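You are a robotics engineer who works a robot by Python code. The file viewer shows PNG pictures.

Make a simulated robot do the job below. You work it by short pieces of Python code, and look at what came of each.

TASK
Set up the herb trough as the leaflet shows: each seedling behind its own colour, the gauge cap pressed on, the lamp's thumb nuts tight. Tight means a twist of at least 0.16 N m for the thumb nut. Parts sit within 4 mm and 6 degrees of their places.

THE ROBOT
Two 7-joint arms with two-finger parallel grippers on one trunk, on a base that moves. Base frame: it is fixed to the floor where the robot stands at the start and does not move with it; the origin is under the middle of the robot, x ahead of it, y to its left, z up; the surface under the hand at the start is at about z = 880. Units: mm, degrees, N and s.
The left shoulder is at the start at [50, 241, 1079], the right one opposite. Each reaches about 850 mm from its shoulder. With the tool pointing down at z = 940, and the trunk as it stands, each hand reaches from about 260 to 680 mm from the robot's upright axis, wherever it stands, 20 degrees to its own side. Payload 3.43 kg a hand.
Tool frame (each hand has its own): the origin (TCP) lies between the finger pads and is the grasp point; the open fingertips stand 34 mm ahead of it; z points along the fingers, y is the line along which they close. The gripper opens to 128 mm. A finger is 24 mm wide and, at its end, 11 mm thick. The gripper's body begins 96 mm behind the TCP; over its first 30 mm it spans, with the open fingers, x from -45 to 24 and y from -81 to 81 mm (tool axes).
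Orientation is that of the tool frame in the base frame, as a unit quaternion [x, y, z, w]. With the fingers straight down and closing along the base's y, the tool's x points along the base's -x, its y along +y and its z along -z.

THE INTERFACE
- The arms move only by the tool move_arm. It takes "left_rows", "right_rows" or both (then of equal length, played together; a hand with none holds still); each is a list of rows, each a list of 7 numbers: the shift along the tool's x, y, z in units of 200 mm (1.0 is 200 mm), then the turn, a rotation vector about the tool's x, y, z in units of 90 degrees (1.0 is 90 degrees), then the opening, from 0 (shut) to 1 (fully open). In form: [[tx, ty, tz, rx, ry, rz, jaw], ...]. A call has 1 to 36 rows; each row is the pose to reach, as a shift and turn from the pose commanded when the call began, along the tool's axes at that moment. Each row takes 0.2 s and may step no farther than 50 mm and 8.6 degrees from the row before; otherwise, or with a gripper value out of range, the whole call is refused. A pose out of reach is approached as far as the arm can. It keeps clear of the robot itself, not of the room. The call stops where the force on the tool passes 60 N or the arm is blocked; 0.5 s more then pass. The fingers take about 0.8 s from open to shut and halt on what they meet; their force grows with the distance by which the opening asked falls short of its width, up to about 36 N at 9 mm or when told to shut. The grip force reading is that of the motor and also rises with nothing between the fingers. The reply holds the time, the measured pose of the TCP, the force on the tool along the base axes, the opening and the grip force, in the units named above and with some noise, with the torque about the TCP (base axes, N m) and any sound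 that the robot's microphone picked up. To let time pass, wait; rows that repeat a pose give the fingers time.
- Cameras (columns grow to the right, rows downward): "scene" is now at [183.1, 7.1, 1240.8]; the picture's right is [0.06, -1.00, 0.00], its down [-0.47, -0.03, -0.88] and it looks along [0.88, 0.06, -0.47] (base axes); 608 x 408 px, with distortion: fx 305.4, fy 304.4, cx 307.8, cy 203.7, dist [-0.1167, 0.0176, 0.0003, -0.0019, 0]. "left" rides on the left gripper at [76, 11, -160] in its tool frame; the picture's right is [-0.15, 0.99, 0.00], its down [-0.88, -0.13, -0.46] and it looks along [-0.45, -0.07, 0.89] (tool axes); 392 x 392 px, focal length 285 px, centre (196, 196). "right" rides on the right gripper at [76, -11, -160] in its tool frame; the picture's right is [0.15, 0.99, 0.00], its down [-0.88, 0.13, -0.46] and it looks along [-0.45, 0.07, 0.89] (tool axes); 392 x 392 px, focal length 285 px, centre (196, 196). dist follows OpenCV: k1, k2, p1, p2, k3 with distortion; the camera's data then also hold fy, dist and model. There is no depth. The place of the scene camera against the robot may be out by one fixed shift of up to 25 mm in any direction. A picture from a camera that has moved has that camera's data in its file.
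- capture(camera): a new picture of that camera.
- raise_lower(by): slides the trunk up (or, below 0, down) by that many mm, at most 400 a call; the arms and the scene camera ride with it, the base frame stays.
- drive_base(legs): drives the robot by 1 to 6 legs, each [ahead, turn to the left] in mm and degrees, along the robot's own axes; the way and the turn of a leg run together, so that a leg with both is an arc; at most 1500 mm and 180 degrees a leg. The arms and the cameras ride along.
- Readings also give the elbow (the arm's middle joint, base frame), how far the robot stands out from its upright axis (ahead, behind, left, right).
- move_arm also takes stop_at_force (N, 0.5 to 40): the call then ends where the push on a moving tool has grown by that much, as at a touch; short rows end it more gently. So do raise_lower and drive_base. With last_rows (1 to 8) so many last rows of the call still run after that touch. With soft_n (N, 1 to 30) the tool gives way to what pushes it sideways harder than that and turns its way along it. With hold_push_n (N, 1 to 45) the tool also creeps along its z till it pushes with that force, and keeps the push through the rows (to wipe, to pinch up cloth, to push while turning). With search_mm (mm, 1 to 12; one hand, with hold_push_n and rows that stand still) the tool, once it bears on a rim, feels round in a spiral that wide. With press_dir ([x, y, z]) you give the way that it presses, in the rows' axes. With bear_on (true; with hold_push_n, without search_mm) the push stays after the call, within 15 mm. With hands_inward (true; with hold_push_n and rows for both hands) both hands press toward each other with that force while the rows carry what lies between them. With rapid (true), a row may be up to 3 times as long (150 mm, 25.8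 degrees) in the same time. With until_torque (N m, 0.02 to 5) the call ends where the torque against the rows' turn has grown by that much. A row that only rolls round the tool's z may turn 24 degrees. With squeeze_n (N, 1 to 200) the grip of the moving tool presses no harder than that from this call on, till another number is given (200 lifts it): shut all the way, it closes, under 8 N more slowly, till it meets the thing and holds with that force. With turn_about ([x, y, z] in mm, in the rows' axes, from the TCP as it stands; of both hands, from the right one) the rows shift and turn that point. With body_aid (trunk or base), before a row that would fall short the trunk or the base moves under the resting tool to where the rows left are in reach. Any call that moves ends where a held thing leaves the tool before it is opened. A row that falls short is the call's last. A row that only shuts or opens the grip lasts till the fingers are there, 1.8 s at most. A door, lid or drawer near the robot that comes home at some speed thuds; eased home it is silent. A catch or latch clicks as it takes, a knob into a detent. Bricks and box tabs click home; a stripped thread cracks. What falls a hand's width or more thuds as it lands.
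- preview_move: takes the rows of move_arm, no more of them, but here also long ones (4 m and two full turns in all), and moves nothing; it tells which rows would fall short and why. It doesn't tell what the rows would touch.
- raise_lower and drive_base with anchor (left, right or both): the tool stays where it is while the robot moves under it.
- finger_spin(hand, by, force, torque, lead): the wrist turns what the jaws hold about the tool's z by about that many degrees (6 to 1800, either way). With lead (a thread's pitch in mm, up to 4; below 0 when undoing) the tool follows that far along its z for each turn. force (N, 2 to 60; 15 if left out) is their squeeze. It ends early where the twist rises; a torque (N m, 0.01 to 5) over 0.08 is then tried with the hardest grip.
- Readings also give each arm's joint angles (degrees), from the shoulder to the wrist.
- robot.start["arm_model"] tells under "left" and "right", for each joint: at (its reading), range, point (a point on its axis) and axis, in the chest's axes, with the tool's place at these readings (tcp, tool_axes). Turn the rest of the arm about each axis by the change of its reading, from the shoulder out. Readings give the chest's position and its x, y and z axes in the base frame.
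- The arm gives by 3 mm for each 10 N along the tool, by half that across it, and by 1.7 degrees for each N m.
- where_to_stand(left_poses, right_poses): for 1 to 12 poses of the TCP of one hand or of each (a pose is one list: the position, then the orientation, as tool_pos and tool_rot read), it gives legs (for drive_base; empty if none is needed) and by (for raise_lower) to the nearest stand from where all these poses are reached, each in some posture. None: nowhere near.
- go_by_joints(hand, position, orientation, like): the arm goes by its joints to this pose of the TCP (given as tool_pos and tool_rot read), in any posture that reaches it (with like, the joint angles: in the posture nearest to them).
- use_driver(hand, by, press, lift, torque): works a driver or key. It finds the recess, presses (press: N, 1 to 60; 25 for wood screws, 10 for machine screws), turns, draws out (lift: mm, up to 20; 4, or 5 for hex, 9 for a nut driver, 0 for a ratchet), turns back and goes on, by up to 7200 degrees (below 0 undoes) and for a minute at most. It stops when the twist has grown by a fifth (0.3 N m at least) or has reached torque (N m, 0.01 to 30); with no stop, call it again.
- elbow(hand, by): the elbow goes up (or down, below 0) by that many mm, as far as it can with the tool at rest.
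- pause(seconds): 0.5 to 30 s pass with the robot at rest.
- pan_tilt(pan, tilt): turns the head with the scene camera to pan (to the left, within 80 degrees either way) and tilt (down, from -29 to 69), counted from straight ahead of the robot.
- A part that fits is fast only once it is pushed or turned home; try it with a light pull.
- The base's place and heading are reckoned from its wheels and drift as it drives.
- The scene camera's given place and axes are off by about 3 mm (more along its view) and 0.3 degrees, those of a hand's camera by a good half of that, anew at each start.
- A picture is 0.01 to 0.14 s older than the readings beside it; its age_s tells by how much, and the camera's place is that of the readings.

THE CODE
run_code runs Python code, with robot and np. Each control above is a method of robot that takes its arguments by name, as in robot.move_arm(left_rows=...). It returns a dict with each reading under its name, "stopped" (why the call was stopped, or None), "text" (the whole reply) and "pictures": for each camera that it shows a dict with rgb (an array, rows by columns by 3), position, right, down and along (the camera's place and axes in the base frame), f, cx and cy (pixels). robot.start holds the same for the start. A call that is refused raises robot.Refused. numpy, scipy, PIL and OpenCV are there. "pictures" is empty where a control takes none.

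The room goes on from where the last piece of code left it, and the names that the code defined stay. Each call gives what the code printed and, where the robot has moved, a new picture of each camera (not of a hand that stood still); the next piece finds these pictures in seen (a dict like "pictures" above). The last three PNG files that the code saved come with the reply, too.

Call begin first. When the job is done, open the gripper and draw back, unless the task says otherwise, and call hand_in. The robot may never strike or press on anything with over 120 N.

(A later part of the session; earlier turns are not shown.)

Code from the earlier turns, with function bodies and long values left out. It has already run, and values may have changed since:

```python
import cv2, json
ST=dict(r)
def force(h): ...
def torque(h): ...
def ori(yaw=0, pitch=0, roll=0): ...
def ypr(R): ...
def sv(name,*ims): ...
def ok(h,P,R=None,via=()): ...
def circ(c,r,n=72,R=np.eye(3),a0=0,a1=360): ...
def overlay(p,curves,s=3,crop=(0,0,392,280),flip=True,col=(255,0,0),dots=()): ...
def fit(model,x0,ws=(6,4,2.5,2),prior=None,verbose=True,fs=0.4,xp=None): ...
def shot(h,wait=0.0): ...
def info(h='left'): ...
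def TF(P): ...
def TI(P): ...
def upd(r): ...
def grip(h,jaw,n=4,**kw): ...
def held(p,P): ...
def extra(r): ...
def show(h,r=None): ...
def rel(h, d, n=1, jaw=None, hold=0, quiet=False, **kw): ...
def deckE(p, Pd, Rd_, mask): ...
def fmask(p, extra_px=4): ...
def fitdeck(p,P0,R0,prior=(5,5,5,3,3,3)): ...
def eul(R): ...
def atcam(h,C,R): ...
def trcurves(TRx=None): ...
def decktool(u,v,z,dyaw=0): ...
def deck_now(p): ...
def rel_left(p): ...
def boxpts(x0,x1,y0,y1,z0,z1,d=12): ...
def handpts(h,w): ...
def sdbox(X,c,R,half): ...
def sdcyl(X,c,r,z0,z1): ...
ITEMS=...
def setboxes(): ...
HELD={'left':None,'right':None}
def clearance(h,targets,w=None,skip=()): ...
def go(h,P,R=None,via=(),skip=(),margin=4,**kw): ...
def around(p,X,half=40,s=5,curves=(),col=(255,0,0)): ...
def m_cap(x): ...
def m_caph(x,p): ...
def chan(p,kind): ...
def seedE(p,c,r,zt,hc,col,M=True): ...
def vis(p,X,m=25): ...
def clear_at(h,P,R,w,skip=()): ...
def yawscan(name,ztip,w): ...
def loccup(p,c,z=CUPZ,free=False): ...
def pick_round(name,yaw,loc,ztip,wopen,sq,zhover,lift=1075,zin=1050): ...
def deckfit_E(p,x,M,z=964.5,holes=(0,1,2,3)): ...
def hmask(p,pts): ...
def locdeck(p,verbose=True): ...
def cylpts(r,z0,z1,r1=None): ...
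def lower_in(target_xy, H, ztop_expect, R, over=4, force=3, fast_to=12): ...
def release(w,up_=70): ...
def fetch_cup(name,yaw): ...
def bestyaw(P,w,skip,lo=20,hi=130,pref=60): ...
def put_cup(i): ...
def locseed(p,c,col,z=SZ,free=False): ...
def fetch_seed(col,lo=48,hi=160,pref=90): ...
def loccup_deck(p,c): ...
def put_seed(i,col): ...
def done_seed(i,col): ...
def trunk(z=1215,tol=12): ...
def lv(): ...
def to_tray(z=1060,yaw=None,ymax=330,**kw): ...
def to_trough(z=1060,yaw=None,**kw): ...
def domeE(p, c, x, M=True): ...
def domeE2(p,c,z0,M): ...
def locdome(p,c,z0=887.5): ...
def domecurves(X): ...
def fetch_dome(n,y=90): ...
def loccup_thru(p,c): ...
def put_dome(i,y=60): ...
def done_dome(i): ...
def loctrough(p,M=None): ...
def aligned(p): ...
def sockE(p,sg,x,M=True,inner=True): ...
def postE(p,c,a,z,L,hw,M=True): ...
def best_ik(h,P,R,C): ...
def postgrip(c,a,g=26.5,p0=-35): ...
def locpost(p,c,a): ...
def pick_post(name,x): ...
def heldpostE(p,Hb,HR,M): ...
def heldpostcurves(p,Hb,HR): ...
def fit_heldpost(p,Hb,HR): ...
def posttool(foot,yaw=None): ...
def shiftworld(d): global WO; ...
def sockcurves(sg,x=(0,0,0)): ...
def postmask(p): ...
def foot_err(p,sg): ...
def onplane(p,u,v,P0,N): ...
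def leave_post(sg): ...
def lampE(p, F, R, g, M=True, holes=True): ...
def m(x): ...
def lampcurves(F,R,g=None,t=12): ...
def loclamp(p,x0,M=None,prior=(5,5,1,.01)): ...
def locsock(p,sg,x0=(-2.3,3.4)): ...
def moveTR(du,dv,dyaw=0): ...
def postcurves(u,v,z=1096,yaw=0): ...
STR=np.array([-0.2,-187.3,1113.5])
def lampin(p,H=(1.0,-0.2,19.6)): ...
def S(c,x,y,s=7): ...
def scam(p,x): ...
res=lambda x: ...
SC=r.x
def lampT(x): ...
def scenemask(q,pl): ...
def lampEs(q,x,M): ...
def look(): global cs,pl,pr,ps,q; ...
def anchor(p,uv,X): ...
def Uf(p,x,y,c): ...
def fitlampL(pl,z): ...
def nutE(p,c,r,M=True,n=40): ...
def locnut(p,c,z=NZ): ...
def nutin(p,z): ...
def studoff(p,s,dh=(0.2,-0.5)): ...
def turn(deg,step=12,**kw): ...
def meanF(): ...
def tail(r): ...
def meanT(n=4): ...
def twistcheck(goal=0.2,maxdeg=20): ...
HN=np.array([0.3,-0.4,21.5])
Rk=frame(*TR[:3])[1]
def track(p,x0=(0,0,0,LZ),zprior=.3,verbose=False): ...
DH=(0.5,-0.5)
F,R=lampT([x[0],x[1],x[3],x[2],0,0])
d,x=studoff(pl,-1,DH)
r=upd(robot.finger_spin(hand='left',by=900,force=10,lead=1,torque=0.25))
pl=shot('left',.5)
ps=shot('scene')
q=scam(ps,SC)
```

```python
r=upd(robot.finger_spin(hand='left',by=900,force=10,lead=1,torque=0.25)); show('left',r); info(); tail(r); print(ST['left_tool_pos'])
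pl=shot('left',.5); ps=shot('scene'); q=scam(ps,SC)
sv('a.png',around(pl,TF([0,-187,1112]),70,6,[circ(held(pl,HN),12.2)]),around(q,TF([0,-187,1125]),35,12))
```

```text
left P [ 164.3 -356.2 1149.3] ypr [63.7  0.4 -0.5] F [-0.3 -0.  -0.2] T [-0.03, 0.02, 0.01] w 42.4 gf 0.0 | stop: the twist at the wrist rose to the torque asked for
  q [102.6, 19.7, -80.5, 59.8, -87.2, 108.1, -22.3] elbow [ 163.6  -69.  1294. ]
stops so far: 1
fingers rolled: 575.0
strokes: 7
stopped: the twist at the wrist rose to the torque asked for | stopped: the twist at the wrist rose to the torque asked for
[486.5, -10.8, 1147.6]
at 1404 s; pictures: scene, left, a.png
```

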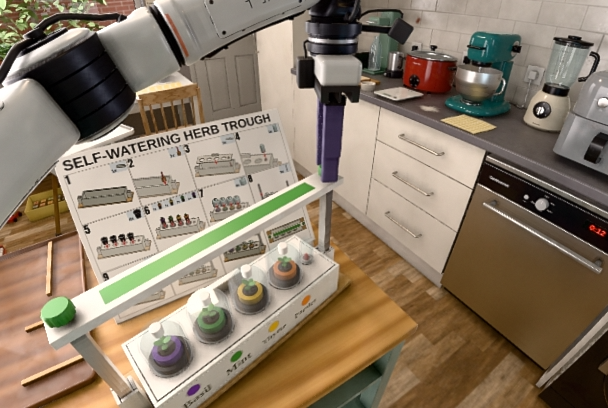

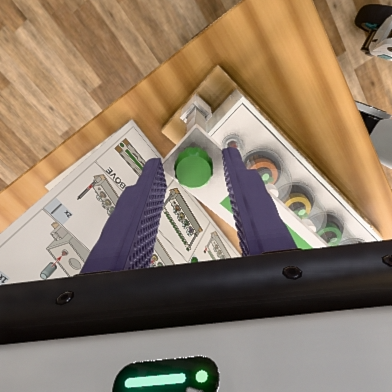

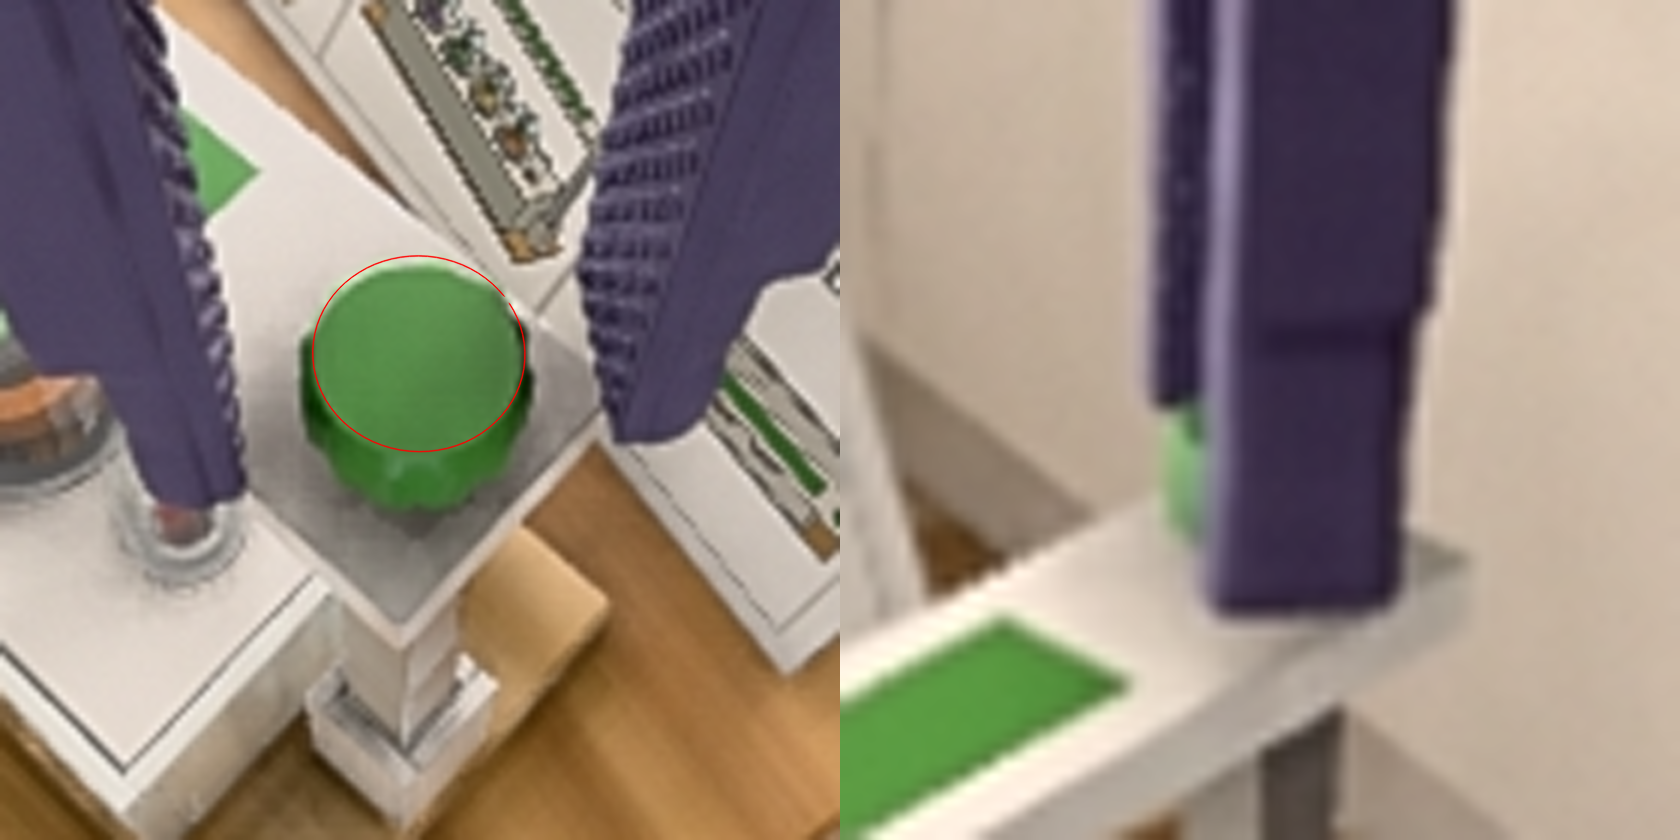

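```python
T0,F0=meanT(3); print(T0.tolist())
grip('left',0.0,3,squeeze_n=15); grip('left',0.0,3,squeeze_n=200)
pa=shot('left',.5); log=[]
for i in range(5):
    r=upd(robot.move_arm(left_rows=[[0,0,0,0,0,1.2/90,0]])); extra(r); log.append(r['left_torque'][2])
    if np.mean(log[-2:])>0.36 and len(log)>1: break
print(log,force('left'))
pb=shot('left',1.5); print(ypr(pa['tool'][1]),ypr(pb['tool'][1]))
sv('a.png',around(pa,held(pa,HN+[0,0,5]),28,14),around(pb,held(pb,HN+[0,0,5]),28,14))
```

```text
[0.003, 0.02, 0.007]
left P [ 164.2 -356.2 1149.4] ypr [63.6  0.5 -0.5] F [ 0.2  0.3 -0.2] T [-0.01, 0.01, -0.06] w 27.1 gf 12.5 | stop: None
left P [ 164.2 -356.2 1149.3] ypr [63.6  0.5 -0.6] F [0.4 0.5 0.3] T [-0.01, 0.04, -0.03] w 26.4 gf 34.3 | stop: None
[0.2, 0.22, 0.24, 0.28, 0.28] [ 0.2  0.3 -0.1]
[63.6  0.5 -0.5] [58.1  0.5 -0.6]
at 1412 s; pictures: scene, left, a.png
```

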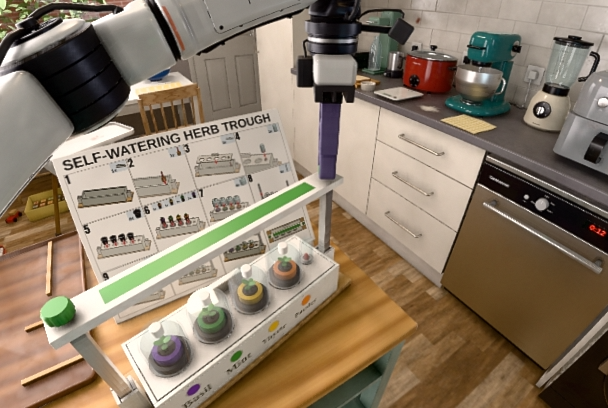

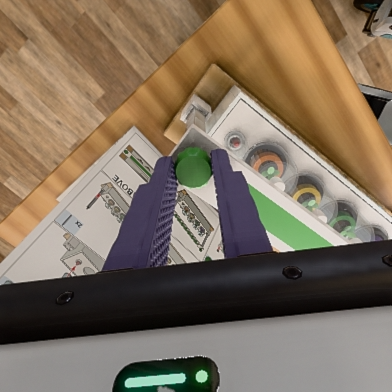

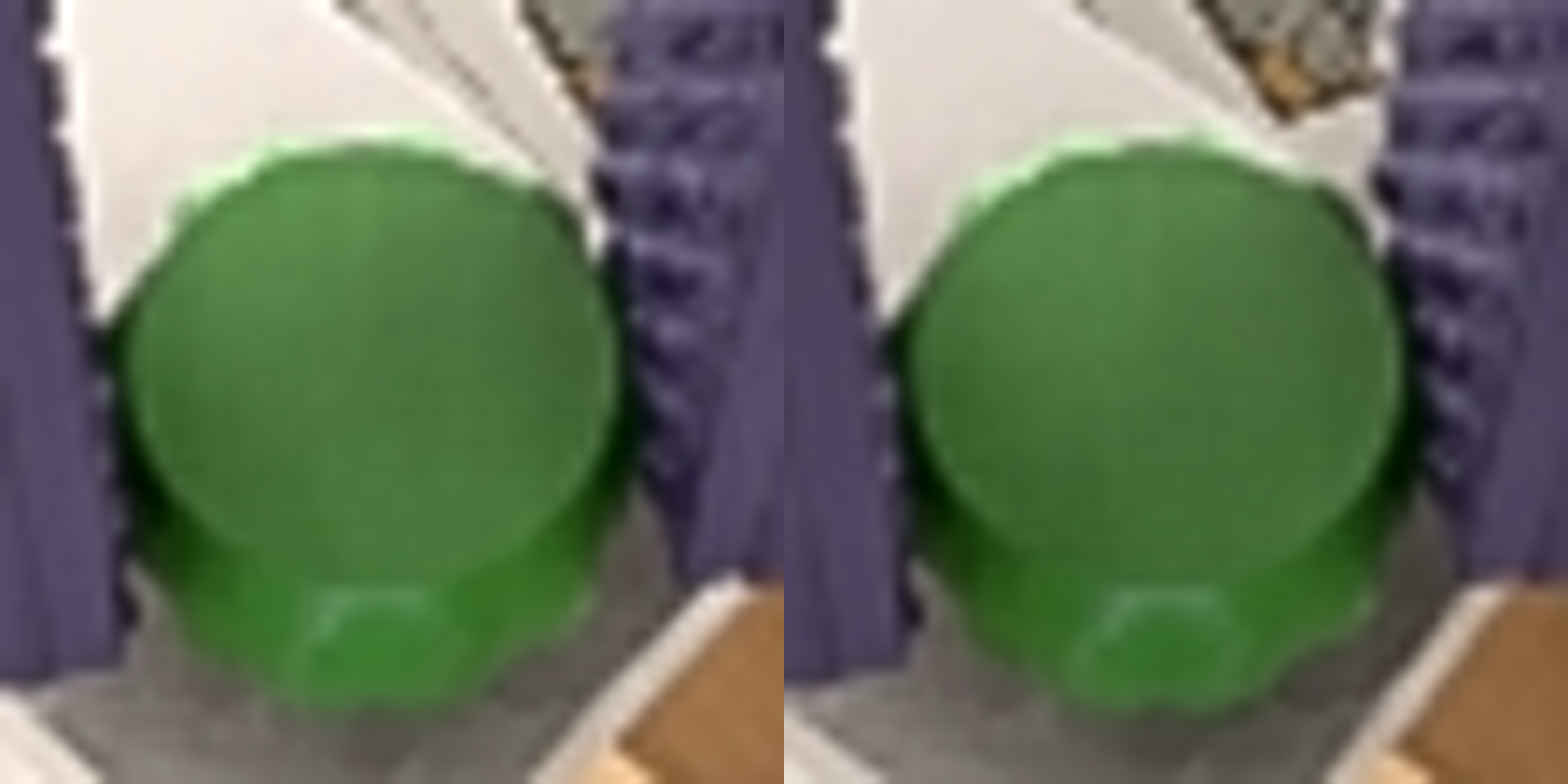

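```python
grip('left',46/128,3,squeeze_n=200)
rel('left',[0,0,15],3,quiet=True); rel('left',[0,0,35],2)
ITEMS['nutR']=[*TF(STR)[:2],14.5,1108,1124]
grip('left',1.0,4)
FV=[]
for C,R in ((TF([-95,-150,1350]),ori(12,0)),(TF([-215,-90,1290]),ori(12,25)),(TF([-215,60,1290]),ori(12,25))):
    P=atcam('left',C,R); print(TI(P),clearance('left',[(P,R)]),ok('left',P,R))
P=atcam('left',TF([-95,-150,1365]),ori(12,0)); go('left',P,ori(12,0),hold=1); info()
p=shot('left',.5); FV.append(p); x=loctrough(p); print('trough',x.round(2),fit.n); y=track(p,zprior=1); print('lamp',y.round(2),fit.n)
sv('a.png',overlay(p,[],3))
```

```text
left P [ 164.1 -357.6 1146.8] ypr [57.5  0.3 -0.6] F [ 0.9 -0.8  0.2] T [-0.05, 0.01, 0.0] w 46.3 gf 0.1 | stop: None
left P [ 162.7 -356.2 1197.9] ypr [57.5  0.3 -0.5] F [-0.4 -0.2  0. ] T [-0.02, -0.0, 0.03] w 46.3 gf 0.1 | stop: None
left P [ 162.8 -356.1 1198. ] ypr [57.5  0.3 -0.5] F [ 0.1  0.5 -0.6] T [0.0, -0.03, -0.03] w 128.0 gf 0.1 | stop: None
[ -19.1 -162.1 1190. ] {} (True, 'every row is in reach')
[ -78.6 -102.8 1177.1] {} (True, 'every row is in reach')
[ -78.6   47.2 1177.1] {} (True, 'every row is in reach')
left P [ 141.2 -338.7 1204.4] ypr [11.8  0.2 -0. ] F [ 0.1 -0.3  0.3] T [-0.02, -0.02, 0.01] w 128.0 gf 0.1 | stop: None
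  q [116.2, 20.3, -94.1, 61.6, -70.6, 106.0, -72.2] elbow [ 151.7  -54.8 1354.7]
trough [ 0.  -0.6  0.   0. ] 52
lamp [   0.3    0.7    0.  1107.8] 161
at 1419 s; pictures: scene, left, a.png
```

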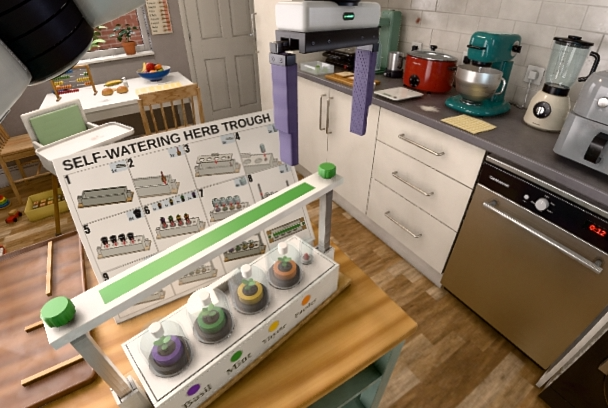

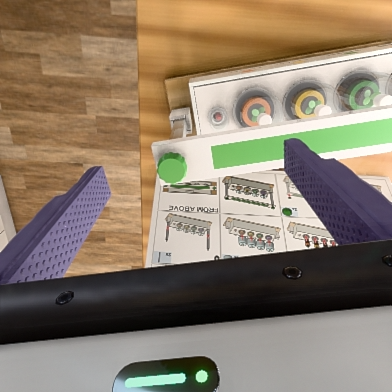

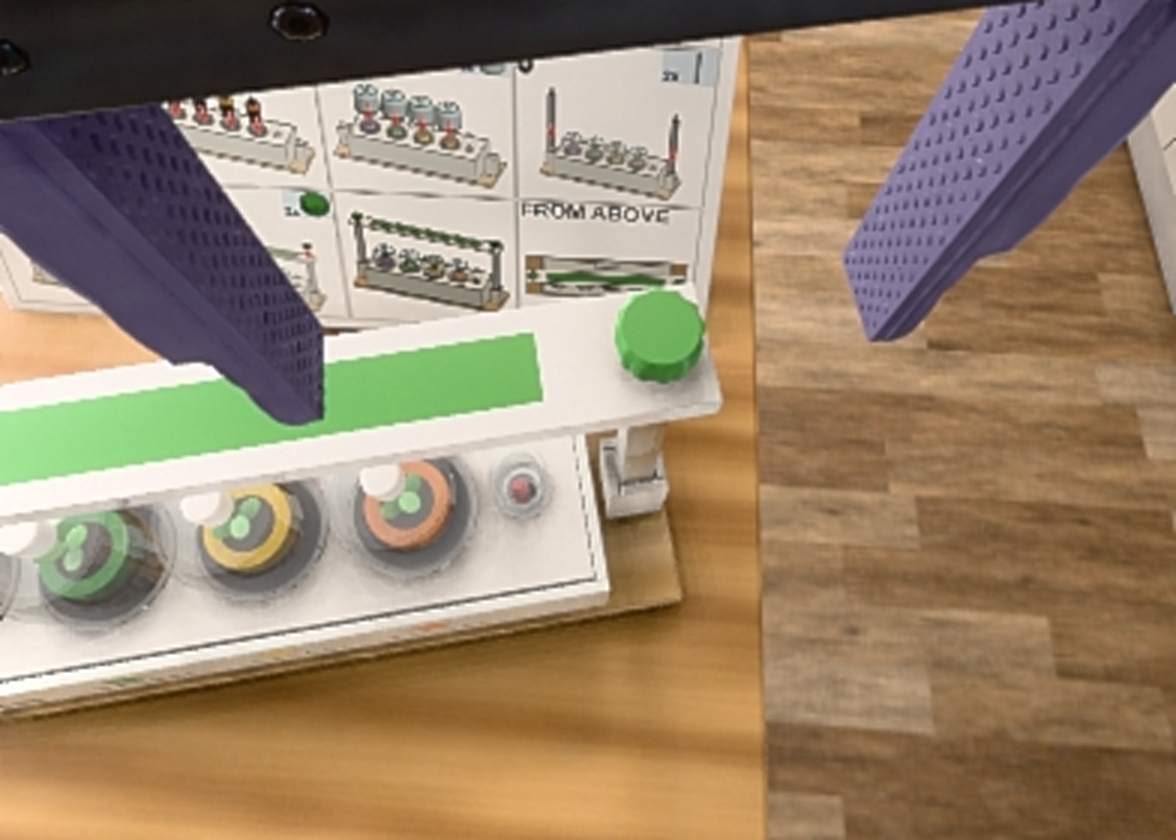

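```python
for i,(C,R) in enumerate(((TF([-215,-95,1250]),ori(12,22)),(TF([-215,60,1250]),ori(12,22)))):
    P=atcam('left',C,R)
    if i==0: go('left',P+[0,0,50],R,quiet=True)
    go('left',P,R,hold=1); info()
    p=shot('left',.5); FV.append(p); x=loctrough(p); print('trough',x.round(2),fit.n)
    pa=aligned(p); cv=[]
    for k in range(4): cv+= [circ([*ITEMS['k%d'%k][:2],1035],8),circ([*ITEMS['k%d'%k][:2],965.5],30)]
    cv+=[circ([*ITEMS['gcap'][:2],965.5],13)]
    sv('ab'[i]+'.png',overlay(pa,cv,4,(0,0,392,260)))
```

```text
left P [  65.6 -297.5 1130.4] ypr [12.  21.8  0. ] F [ 0.3 -0.6 -0.6] T [-0.02, -0.0, 0.0] w 128.0 gf 0.1 | stop: None
  q [124.1, 15.5, -108.9, 93.4, -72.9, 96.4, -45.1] elbow [ 123.   -54.9 1387. ]
trough [-1.3  1.2 -0.  -0. ] 115
left P [  30.3 -149.3 1132.5] ypr [12.1 22.1 -0.2] F [0.6 0.5 0.2] T [-0.0, 0.01, 0.01] w 128.0 gf 0.0 | stop: None
  q [133.3, 31.6, -104.5, 128.0, -65.2, 96.5, -27.4] elbow [ 158.3   35.2 1408.9]
trough [-0.7  1.8  0.  -0.2] 153
at 1424 s; pictures: scene, left, a.png, b.png
```

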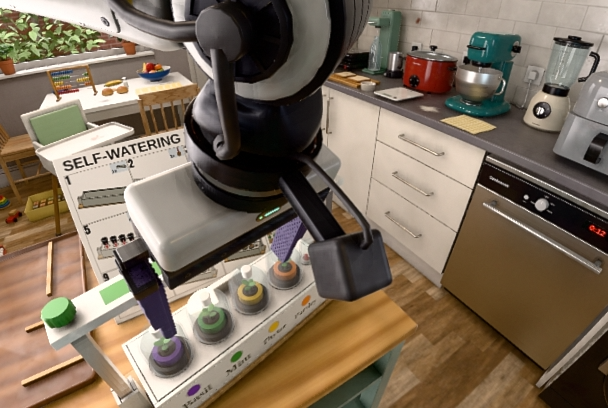

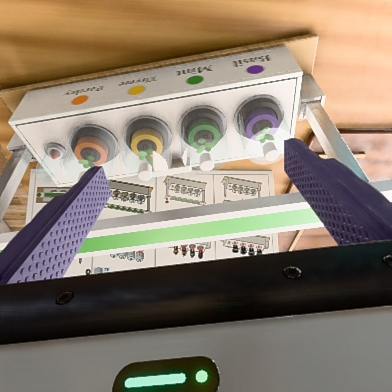

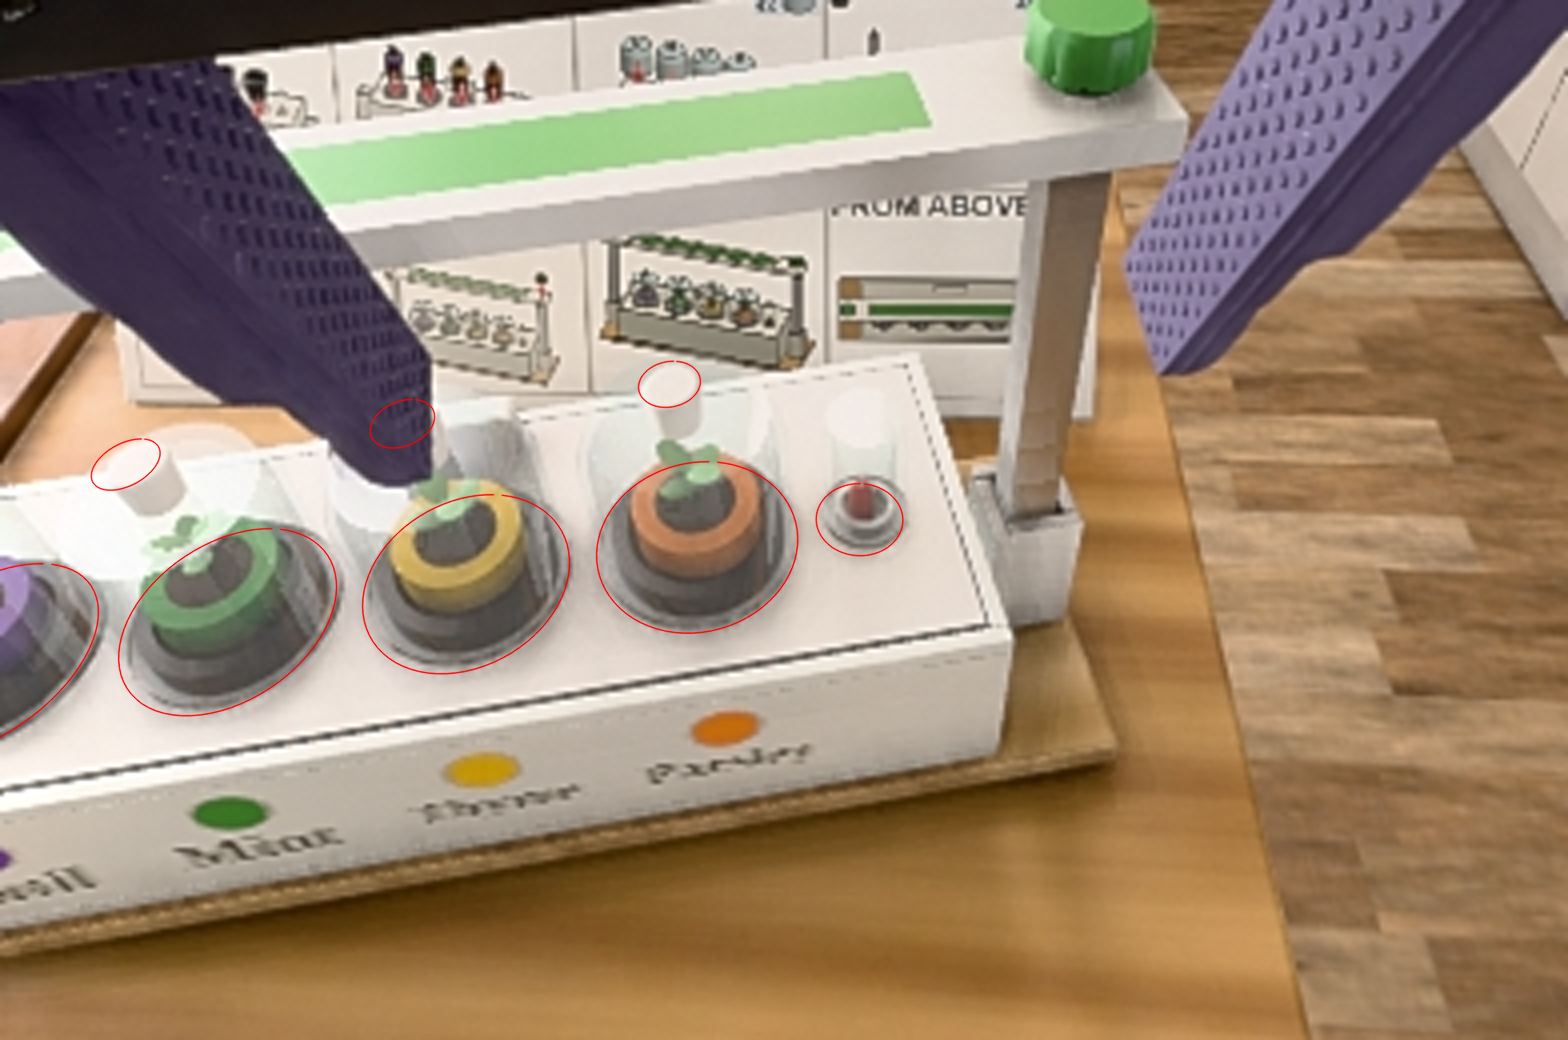

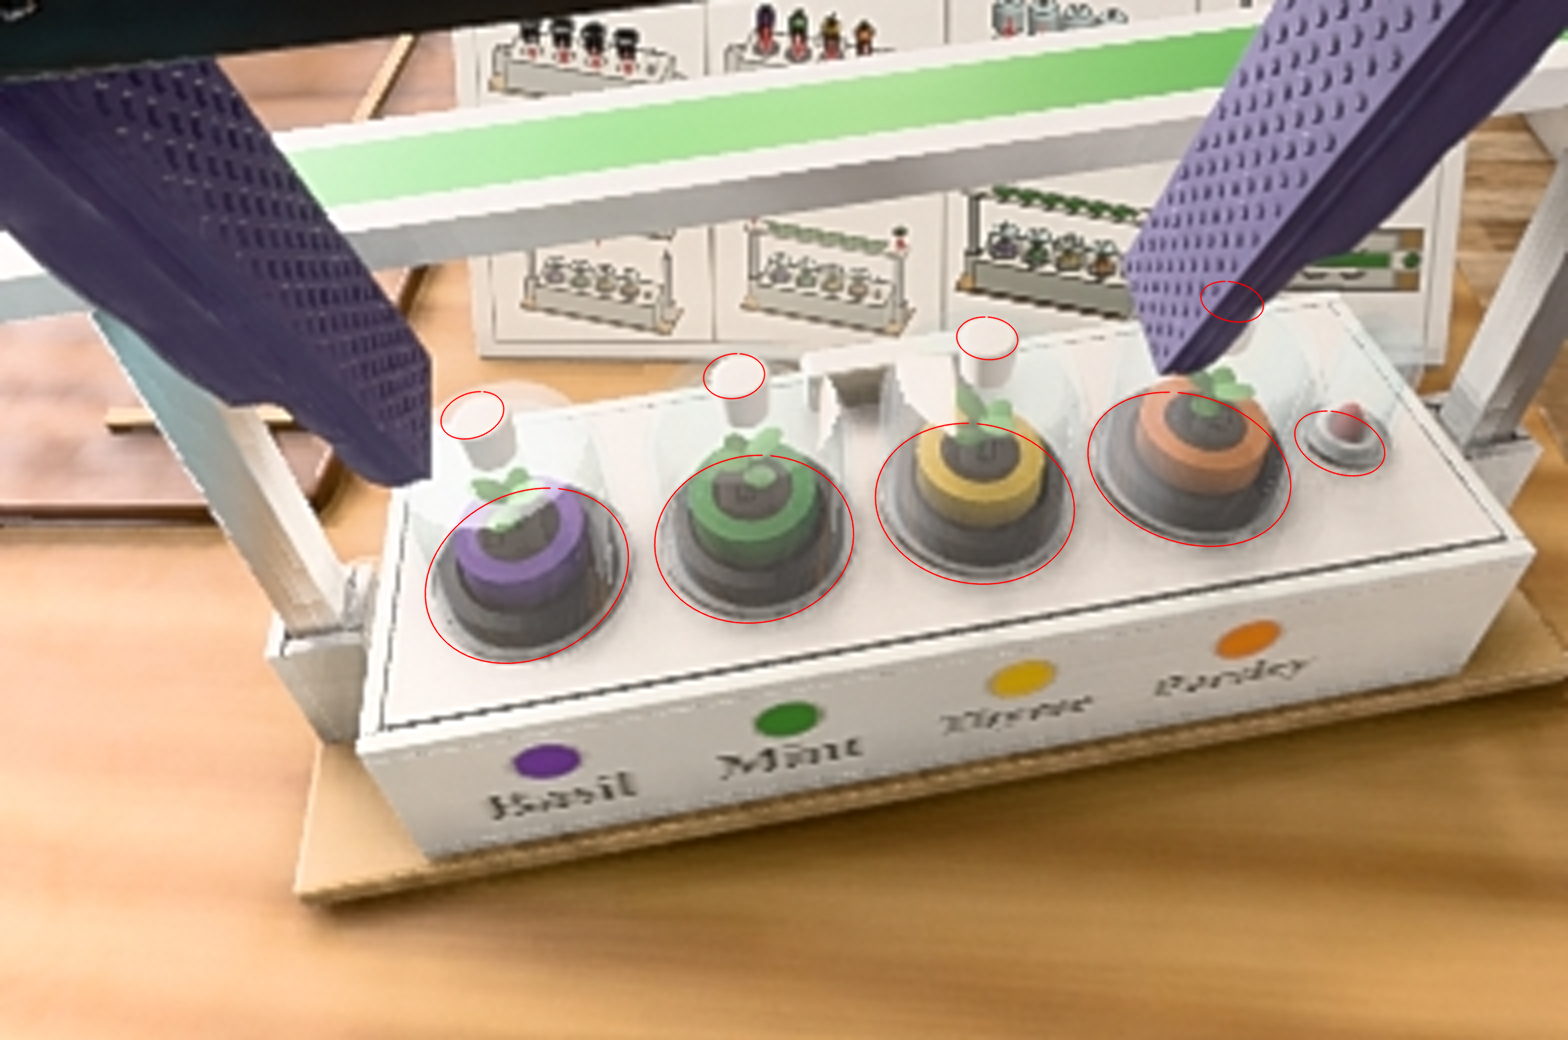

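```python
cands=[(TF([-190,-150,1170]),ori(-20,10)),(TF([-170,-170,1170]),ori(-20,10)),(TF([-150,-150,1190]),ori(-10,10))]
for P,R in cands:
    g,t=ok('left',P,R); print(P,g,t[:150],clearance('left',[(P,R)]))
    if g: break
assert g
go('left',P,R,step=25,hold=1); info(); show('right')
r=upd(robot.pause(seconds=3)); extra(r)
ps=shot('scene'); sv('a.png',cv2.resize(ps['rgb'][100:408,0:440],None,fx=3,fy=3,interpolation=cv2.INTER_CUBIC))
```

```text
[ -29.6 -363.3 1170. ] True every row is in reach {}
left P [ -30.1 -362.1 1168. ] ypr [-19.9   9.8   0.1] F [-0.4 -0.3 -0.6] T [0.04, -0.03, 0.02] w 128.0 gf 0.1 | stop: None
  q [120.6, 6.4, -96.6, 80.8, -69.2, 94.9, -74.6] elbow [  93.9  -98.3 1375.4]
right P [-279.6 -538.3 1182.6] ypr [-61.6  -0.1   0. ] F [ 0.4 -1.   0.1] T [-0.0, 0.01, 0.02] w 128.0 gf 0.2 | stop: None
at 1430 s; pictures: scene, left, a.png
```

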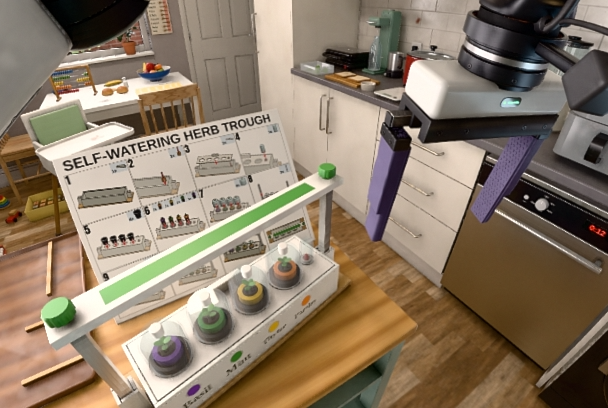

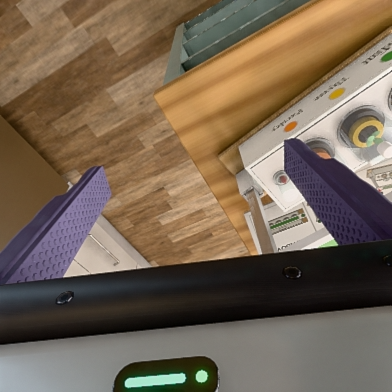

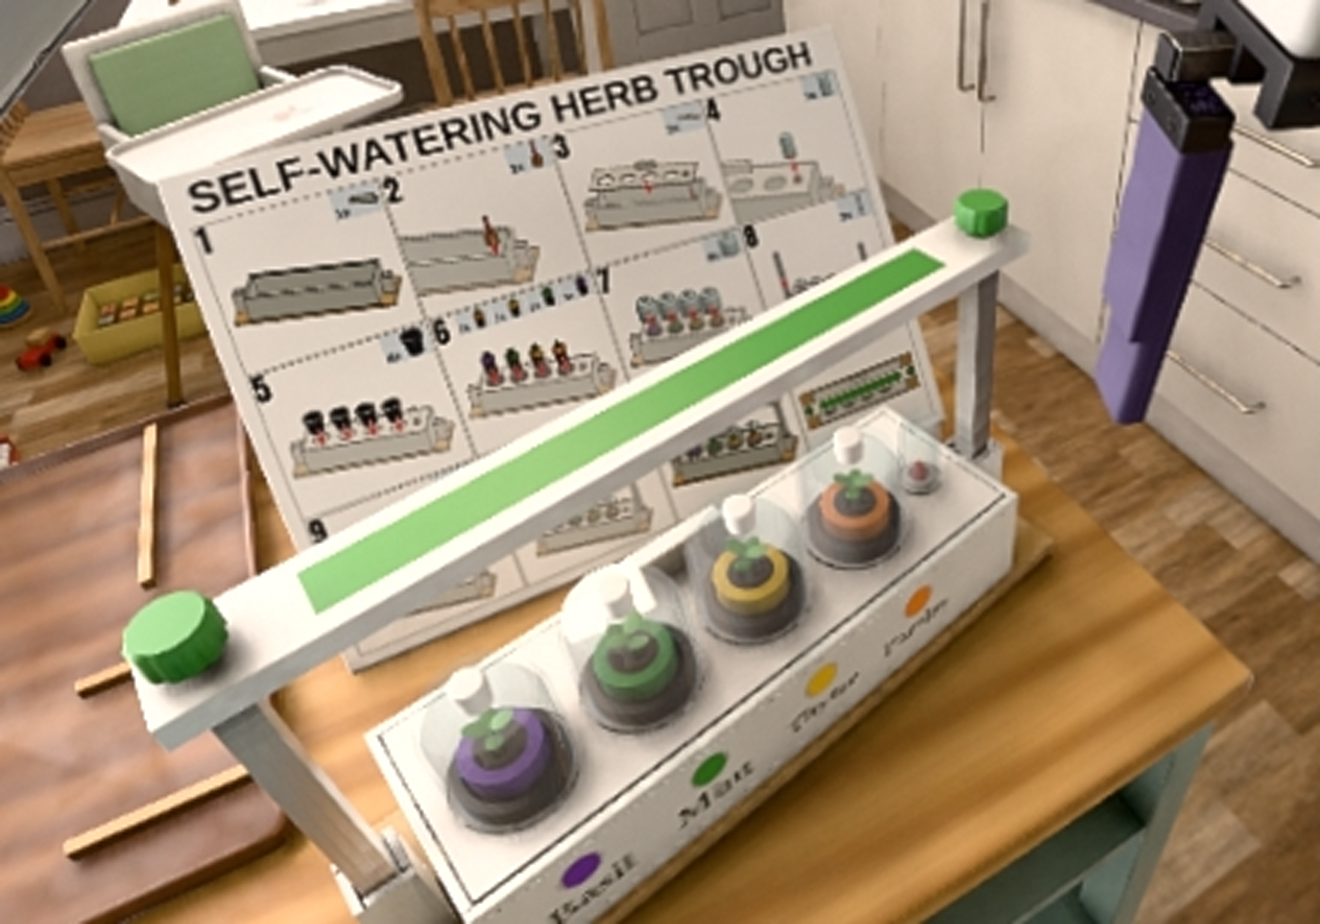

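Request:
hand_in()

```text
Handed in.
```

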